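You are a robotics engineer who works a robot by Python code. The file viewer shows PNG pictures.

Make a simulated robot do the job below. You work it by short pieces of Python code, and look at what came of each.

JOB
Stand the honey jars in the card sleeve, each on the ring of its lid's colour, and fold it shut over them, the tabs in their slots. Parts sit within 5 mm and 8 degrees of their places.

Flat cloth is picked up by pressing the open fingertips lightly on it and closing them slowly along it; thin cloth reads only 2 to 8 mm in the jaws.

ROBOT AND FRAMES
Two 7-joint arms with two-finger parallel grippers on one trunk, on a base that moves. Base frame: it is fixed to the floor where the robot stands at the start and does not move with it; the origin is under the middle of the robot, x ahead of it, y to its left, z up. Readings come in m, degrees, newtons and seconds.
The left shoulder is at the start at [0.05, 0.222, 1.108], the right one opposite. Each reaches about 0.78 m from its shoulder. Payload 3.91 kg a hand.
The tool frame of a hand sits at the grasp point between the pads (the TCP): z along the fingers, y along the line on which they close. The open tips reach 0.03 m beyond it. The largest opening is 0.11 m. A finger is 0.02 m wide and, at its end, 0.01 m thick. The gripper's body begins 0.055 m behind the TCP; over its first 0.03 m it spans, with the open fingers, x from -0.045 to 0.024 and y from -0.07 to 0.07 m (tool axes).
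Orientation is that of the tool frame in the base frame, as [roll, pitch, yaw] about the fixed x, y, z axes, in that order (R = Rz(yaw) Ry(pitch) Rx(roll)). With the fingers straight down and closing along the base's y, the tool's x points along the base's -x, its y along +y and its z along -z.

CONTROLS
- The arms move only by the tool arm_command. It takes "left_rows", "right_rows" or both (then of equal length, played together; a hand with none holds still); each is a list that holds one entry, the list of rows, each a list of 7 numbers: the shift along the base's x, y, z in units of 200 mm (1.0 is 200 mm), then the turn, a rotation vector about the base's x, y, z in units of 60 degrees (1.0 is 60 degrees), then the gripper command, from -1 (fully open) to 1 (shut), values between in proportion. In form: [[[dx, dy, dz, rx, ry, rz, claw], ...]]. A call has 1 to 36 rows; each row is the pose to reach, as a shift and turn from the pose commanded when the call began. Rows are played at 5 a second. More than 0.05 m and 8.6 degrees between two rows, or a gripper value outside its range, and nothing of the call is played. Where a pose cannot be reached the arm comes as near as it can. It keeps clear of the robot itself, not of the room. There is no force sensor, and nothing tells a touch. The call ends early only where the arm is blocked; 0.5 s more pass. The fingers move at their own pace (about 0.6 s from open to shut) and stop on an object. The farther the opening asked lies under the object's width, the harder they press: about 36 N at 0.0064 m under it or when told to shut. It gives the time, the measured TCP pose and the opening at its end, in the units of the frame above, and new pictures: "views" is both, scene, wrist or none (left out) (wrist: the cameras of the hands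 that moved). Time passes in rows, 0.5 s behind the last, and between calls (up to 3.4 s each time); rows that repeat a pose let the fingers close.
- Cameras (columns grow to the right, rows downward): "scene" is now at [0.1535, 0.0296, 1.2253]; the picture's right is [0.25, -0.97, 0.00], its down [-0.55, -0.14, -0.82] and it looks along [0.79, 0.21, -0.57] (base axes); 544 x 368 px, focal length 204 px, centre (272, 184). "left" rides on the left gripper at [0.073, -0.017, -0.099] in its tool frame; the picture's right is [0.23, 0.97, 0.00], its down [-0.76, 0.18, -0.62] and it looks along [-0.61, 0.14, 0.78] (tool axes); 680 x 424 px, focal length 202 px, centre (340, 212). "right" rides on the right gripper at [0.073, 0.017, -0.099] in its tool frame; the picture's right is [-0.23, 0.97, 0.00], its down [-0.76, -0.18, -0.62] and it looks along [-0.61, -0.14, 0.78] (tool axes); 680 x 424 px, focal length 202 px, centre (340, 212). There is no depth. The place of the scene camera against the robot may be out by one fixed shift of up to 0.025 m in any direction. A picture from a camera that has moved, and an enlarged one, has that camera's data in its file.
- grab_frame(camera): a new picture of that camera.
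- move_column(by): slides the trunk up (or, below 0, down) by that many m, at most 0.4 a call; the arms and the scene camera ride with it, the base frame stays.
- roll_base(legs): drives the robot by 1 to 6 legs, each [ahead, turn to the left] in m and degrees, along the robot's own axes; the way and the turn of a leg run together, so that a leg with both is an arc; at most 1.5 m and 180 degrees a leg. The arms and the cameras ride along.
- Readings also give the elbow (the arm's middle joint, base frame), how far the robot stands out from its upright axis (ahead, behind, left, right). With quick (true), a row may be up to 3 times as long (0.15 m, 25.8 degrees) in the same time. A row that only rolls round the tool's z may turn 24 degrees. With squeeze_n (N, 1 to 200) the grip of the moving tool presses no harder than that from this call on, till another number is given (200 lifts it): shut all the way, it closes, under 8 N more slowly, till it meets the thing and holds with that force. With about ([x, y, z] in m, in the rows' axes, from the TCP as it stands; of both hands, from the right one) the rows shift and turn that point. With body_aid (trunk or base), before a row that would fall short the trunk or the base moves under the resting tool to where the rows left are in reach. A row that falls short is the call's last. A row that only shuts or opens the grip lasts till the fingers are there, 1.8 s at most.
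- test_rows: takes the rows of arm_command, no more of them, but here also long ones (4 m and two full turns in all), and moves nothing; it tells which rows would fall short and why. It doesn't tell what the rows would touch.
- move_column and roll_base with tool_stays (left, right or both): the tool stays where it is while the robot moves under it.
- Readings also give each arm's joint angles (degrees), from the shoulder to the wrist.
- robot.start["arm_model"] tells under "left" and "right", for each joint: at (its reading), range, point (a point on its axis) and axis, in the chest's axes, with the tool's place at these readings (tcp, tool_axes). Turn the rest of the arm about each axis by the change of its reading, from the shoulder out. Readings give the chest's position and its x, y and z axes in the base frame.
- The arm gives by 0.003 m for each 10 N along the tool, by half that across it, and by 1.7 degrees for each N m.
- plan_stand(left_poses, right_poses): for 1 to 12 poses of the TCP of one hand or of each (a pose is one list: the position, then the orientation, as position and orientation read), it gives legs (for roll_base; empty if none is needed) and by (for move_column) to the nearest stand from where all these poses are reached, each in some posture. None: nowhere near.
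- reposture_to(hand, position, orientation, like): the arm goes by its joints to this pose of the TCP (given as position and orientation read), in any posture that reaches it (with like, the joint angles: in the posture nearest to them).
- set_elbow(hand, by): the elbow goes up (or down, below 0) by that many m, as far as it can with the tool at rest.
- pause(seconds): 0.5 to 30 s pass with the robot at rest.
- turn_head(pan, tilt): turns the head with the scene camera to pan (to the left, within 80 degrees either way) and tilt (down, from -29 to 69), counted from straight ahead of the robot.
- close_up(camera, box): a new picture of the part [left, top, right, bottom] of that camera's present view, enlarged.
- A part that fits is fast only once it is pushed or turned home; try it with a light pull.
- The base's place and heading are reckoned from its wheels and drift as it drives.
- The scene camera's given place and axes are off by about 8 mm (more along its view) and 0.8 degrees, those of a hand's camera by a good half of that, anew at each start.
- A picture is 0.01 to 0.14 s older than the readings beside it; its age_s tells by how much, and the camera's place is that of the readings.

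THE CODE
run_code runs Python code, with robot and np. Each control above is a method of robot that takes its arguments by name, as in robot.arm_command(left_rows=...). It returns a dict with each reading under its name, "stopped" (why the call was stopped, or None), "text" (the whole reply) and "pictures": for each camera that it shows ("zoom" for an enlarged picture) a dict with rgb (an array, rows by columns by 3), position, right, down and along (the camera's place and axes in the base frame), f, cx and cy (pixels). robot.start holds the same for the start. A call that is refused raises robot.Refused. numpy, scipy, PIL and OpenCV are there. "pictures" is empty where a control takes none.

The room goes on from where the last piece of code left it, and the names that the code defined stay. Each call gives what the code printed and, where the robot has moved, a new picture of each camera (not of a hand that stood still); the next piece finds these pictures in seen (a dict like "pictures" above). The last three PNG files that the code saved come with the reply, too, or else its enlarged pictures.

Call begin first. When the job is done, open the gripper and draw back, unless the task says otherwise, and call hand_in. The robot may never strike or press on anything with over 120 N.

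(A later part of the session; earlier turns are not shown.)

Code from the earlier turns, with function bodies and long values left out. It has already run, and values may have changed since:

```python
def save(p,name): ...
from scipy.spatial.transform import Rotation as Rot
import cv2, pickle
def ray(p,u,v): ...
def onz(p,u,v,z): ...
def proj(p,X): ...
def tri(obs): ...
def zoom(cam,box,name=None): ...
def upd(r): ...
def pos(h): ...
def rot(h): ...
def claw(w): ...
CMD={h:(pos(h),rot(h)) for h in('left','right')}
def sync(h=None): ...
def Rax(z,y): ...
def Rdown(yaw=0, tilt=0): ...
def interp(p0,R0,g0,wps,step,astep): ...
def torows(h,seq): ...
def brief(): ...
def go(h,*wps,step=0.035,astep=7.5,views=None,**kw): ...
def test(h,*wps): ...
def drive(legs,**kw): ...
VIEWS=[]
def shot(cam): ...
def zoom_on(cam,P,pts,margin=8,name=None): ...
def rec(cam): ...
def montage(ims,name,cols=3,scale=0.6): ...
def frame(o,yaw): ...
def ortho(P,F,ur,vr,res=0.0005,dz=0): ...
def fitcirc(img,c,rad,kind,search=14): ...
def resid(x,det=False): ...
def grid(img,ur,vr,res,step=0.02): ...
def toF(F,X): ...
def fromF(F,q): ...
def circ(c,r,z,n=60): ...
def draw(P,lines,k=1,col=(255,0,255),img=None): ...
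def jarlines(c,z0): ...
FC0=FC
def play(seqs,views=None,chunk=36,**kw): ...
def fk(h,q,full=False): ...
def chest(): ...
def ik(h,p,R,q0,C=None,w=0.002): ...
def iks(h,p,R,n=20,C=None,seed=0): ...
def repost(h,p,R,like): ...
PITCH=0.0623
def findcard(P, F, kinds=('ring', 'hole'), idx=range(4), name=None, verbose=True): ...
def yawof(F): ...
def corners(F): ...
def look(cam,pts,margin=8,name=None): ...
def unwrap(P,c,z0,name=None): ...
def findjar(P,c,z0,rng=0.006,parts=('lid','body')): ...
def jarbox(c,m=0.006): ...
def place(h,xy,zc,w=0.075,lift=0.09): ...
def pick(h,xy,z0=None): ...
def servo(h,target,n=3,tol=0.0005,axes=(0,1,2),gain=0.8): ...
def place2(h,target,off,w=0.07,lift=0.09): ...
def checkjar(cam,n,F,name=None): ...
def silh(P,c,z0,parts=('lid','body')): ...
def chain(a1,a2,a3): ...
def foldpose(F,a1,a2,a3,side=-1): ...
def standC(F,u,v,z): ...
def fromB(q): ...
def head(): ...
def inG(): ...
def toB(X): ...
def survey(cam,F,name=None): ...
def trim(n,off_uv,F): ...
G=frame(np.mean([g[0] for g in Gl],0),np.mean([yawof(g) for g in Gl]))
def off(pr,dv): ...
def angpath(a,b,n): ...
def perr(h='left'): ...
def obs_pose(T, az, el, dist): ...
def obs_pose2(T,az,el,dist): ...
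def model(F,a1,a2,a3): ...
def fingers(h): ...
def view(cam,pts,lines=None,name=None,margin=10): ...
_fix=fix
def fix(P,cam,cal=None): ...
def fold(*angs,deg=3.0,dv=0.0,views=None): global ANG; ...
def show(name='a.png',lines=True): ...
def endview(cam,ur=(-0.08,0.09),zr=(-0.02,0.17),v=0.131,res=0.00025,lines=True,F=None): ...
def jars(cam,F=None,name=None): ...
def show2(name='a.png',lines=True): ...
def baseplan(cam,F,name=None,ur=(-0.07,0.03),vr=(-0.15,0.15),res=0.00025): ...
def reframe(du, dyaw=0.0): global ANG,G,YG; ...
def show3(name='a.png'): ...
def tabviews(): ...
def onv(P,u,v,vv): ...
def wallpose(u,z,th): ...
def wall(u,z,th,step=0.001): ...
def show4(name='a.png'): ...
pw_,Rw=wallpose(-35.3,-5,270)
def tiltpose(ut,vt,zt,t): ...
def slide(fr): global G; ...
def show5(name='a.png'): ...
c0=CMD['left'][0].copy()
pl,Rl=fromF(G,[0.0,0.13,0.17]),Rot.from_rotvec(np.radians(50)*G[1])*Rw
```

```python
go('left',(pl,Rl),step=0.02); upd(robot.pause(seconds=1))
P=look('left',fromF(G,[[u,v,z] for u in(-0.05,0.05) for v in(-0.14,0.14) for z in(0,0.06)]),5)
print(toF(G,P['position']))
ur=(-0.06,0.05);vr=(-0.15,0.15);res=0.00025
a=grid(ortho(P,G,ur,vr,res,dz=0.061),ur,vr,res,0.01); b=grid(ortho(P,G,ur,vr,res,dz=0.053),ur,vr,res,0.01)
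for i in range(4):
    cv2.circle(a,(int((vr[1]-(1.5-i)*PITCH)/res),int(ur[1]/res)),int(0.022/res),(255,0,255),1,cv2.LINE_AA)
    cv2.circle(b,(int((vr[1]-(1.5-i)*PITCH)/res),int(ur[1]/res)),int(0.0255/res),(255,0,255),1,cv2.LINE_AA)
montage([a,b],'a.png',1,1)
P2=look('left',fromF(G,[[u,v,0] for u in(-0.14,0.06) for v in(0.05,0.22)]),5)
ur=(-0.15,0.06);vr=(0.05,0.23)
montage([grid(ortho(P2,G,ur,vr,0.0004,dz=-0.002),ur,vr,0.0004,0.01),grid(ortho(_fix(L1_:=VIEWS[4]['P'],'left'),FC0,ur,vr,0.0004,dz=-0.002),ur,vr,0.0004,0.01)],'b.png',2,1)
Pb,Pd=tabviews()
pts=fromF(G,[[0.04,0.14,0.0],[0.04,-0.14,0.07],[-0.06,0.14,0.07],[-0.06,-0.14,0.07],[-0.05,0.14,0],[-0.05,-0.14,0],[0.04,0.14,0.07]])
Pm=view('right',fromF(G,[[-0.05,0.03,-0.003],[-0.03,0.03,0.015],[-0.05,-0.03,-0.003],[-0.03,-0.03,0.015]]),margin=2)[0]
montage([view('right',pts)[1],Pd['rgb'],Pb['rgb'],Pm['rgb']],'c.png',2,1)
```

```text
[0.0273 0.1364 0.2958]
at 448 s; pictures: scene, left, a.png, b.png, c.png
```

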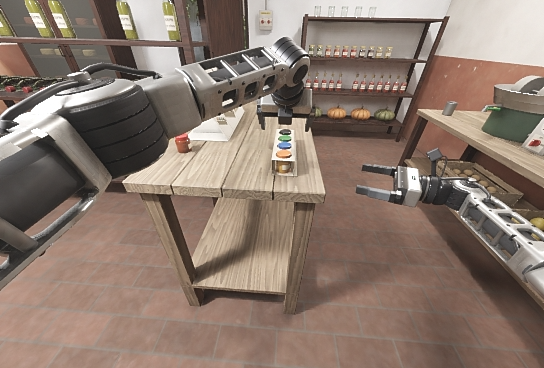

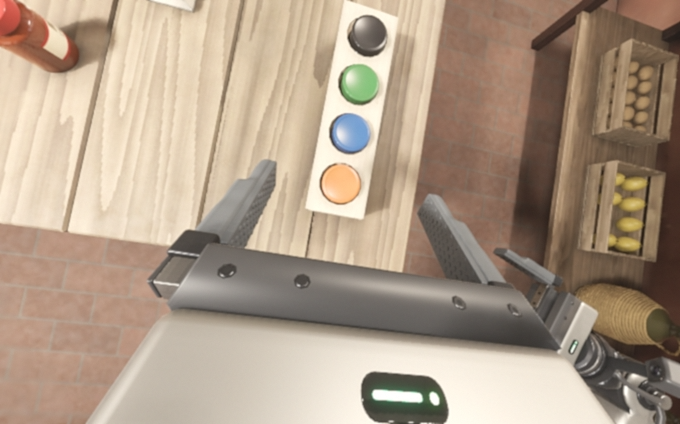

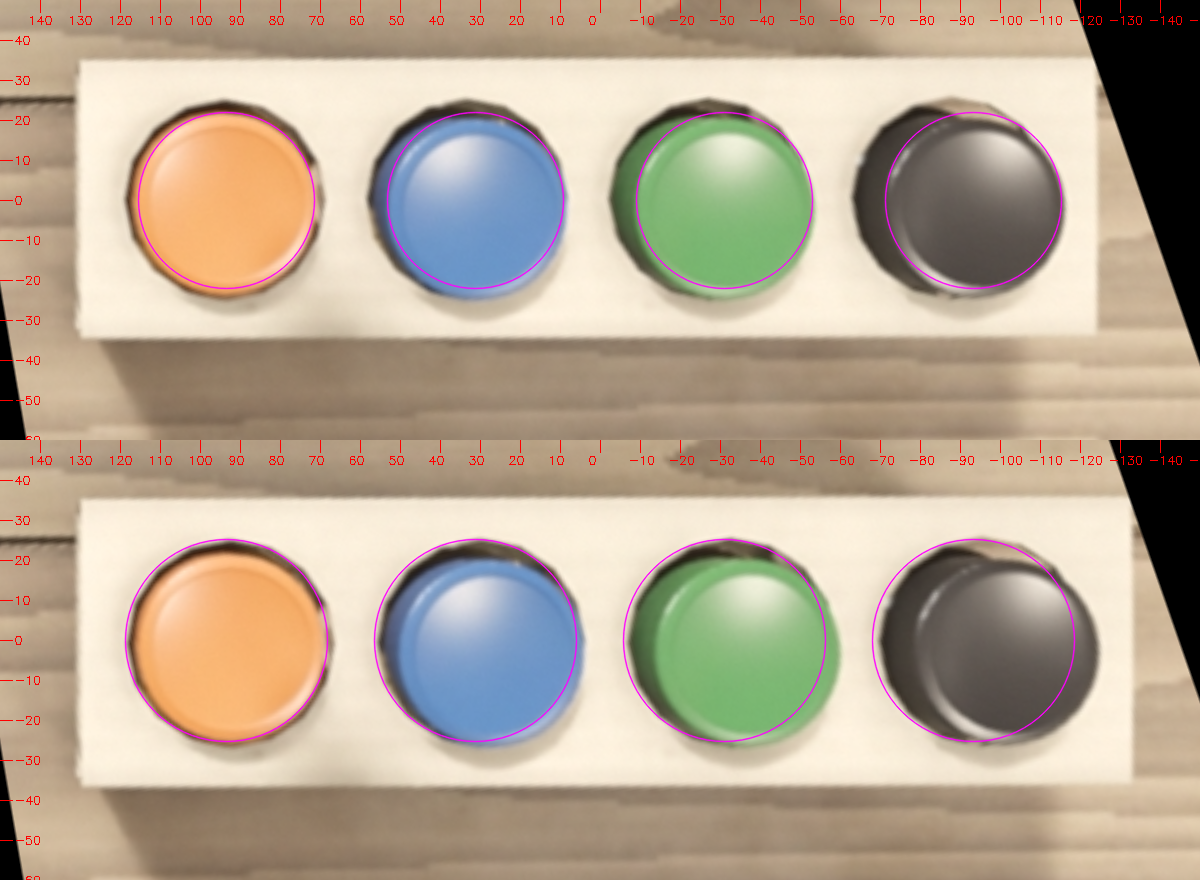

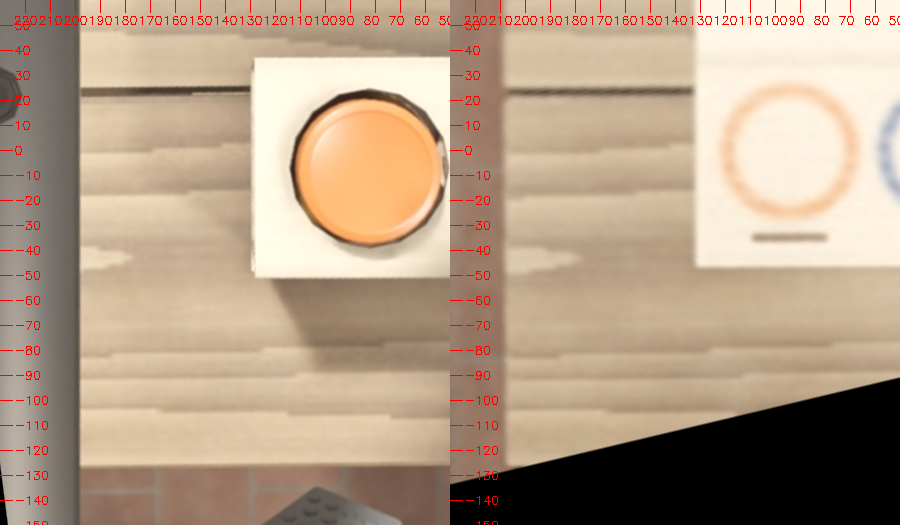

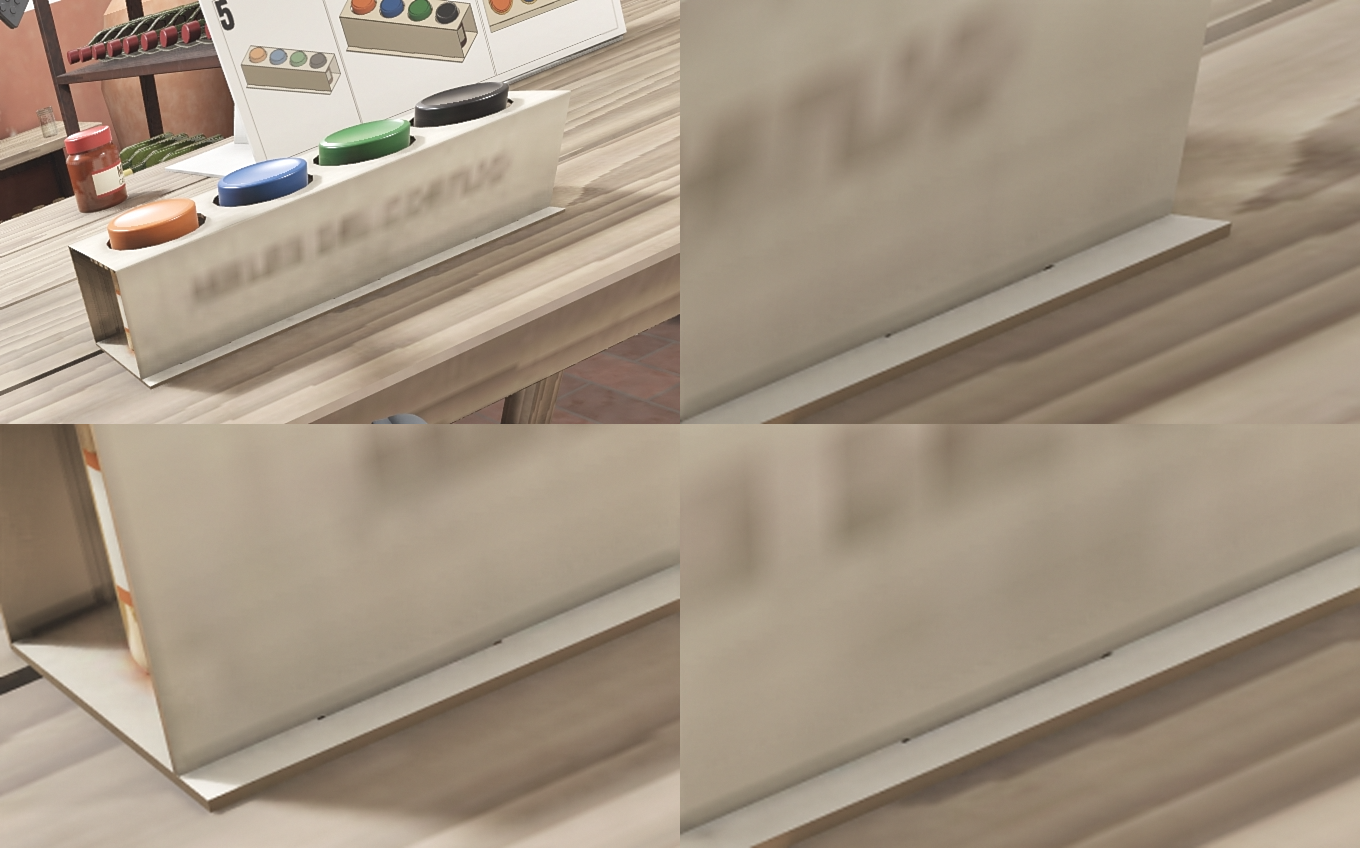

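```python
go('right',(CMD['right'][0]+0.15*G[2]-0.04*G[1]+[0,0,0.05],None))
go('left',(fromF(G,[0.2,0.40,0.17]),None))
upd(robot.pause(seconds=10))
pts=fromF(G,[[0.04,0.14,0.0],[0.04,-0.14,0.07],[-0.06,0.14,0.07],[-0.06,-0.14,0.07],[-0.05,0.14,0],[-0.05,-0.14,0],[0.04,0.14,0.07]])
a=view('right',pts,margin=4)[1]; b=view('scene',pts,margin=6)[1]; c=zoom('scene',[110,55,340,210])['rgb']
montage([a,b,c],'a.png',2,1); brief()
```

```text
left p [0.8693 0.5921 0.9916] o [179.9, -40.2, -103.4] w 0.1099 err [ 0.3 -1.1 -0.5] j [96.6, 65.5, -79.0, 135.0, 66.2, -86.1, -110.3]
right p [0.3953 0.6595 0.926 ] o [179.8, -85.1, -35.5] w 0.11 err [0.9 0.5 0.6] j [22.0, 61.9, -22.8, 94.6, -34.4, 54.6, -82.0]
t 462.2 base [0.7525, 1.0587, -104.1] chest [0.754, 1.0579, 1.0612] out [0.546, 0.293, 0.545, 0.548]
at 462 s; pictures: scene, right, left, a.png
```

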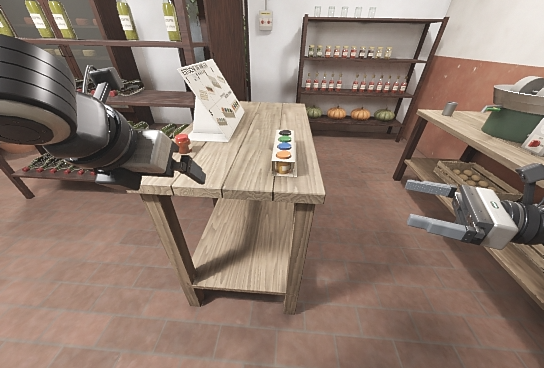

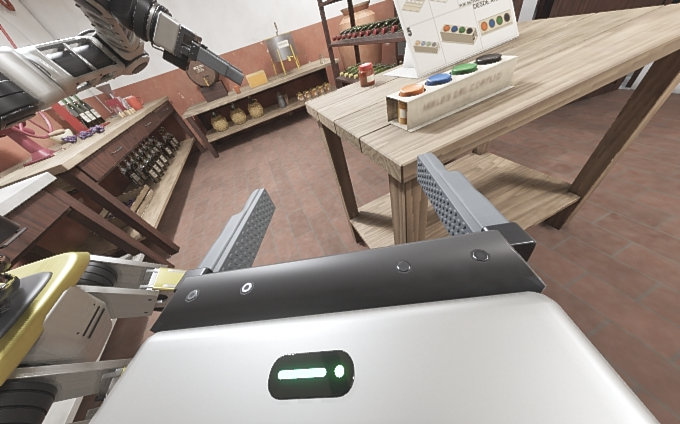

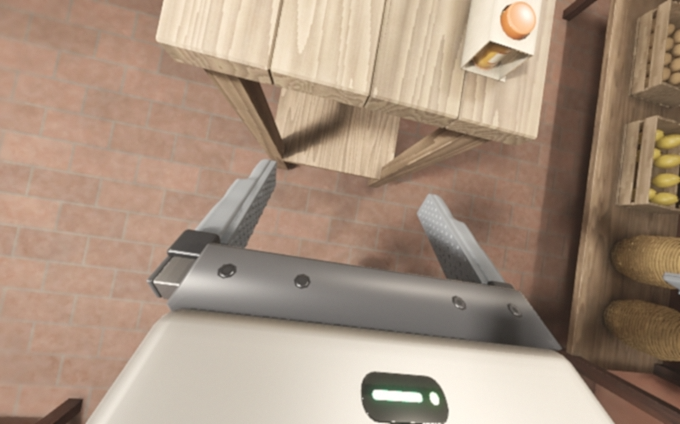

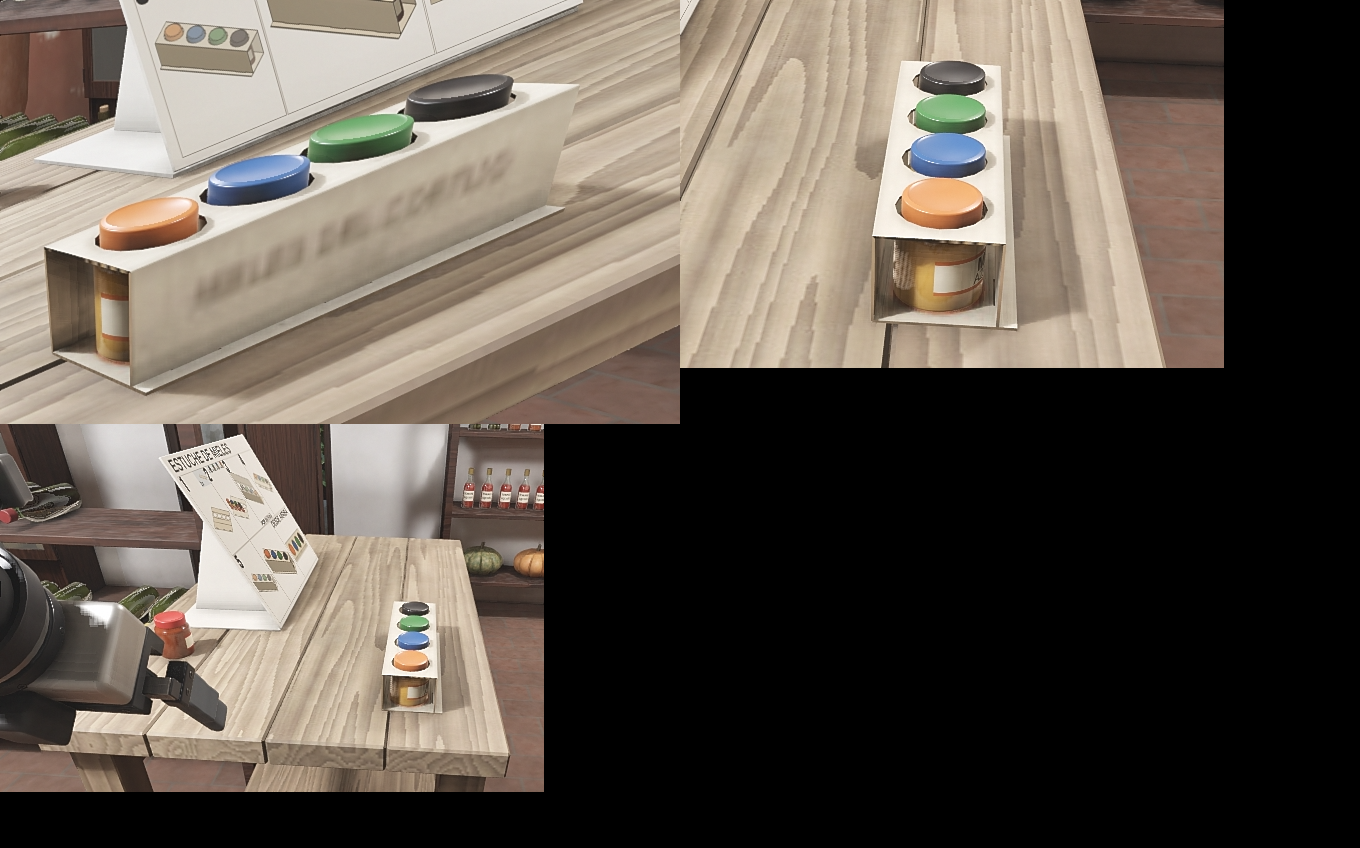

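Request:
hand_in()

```text
Handed in.
```

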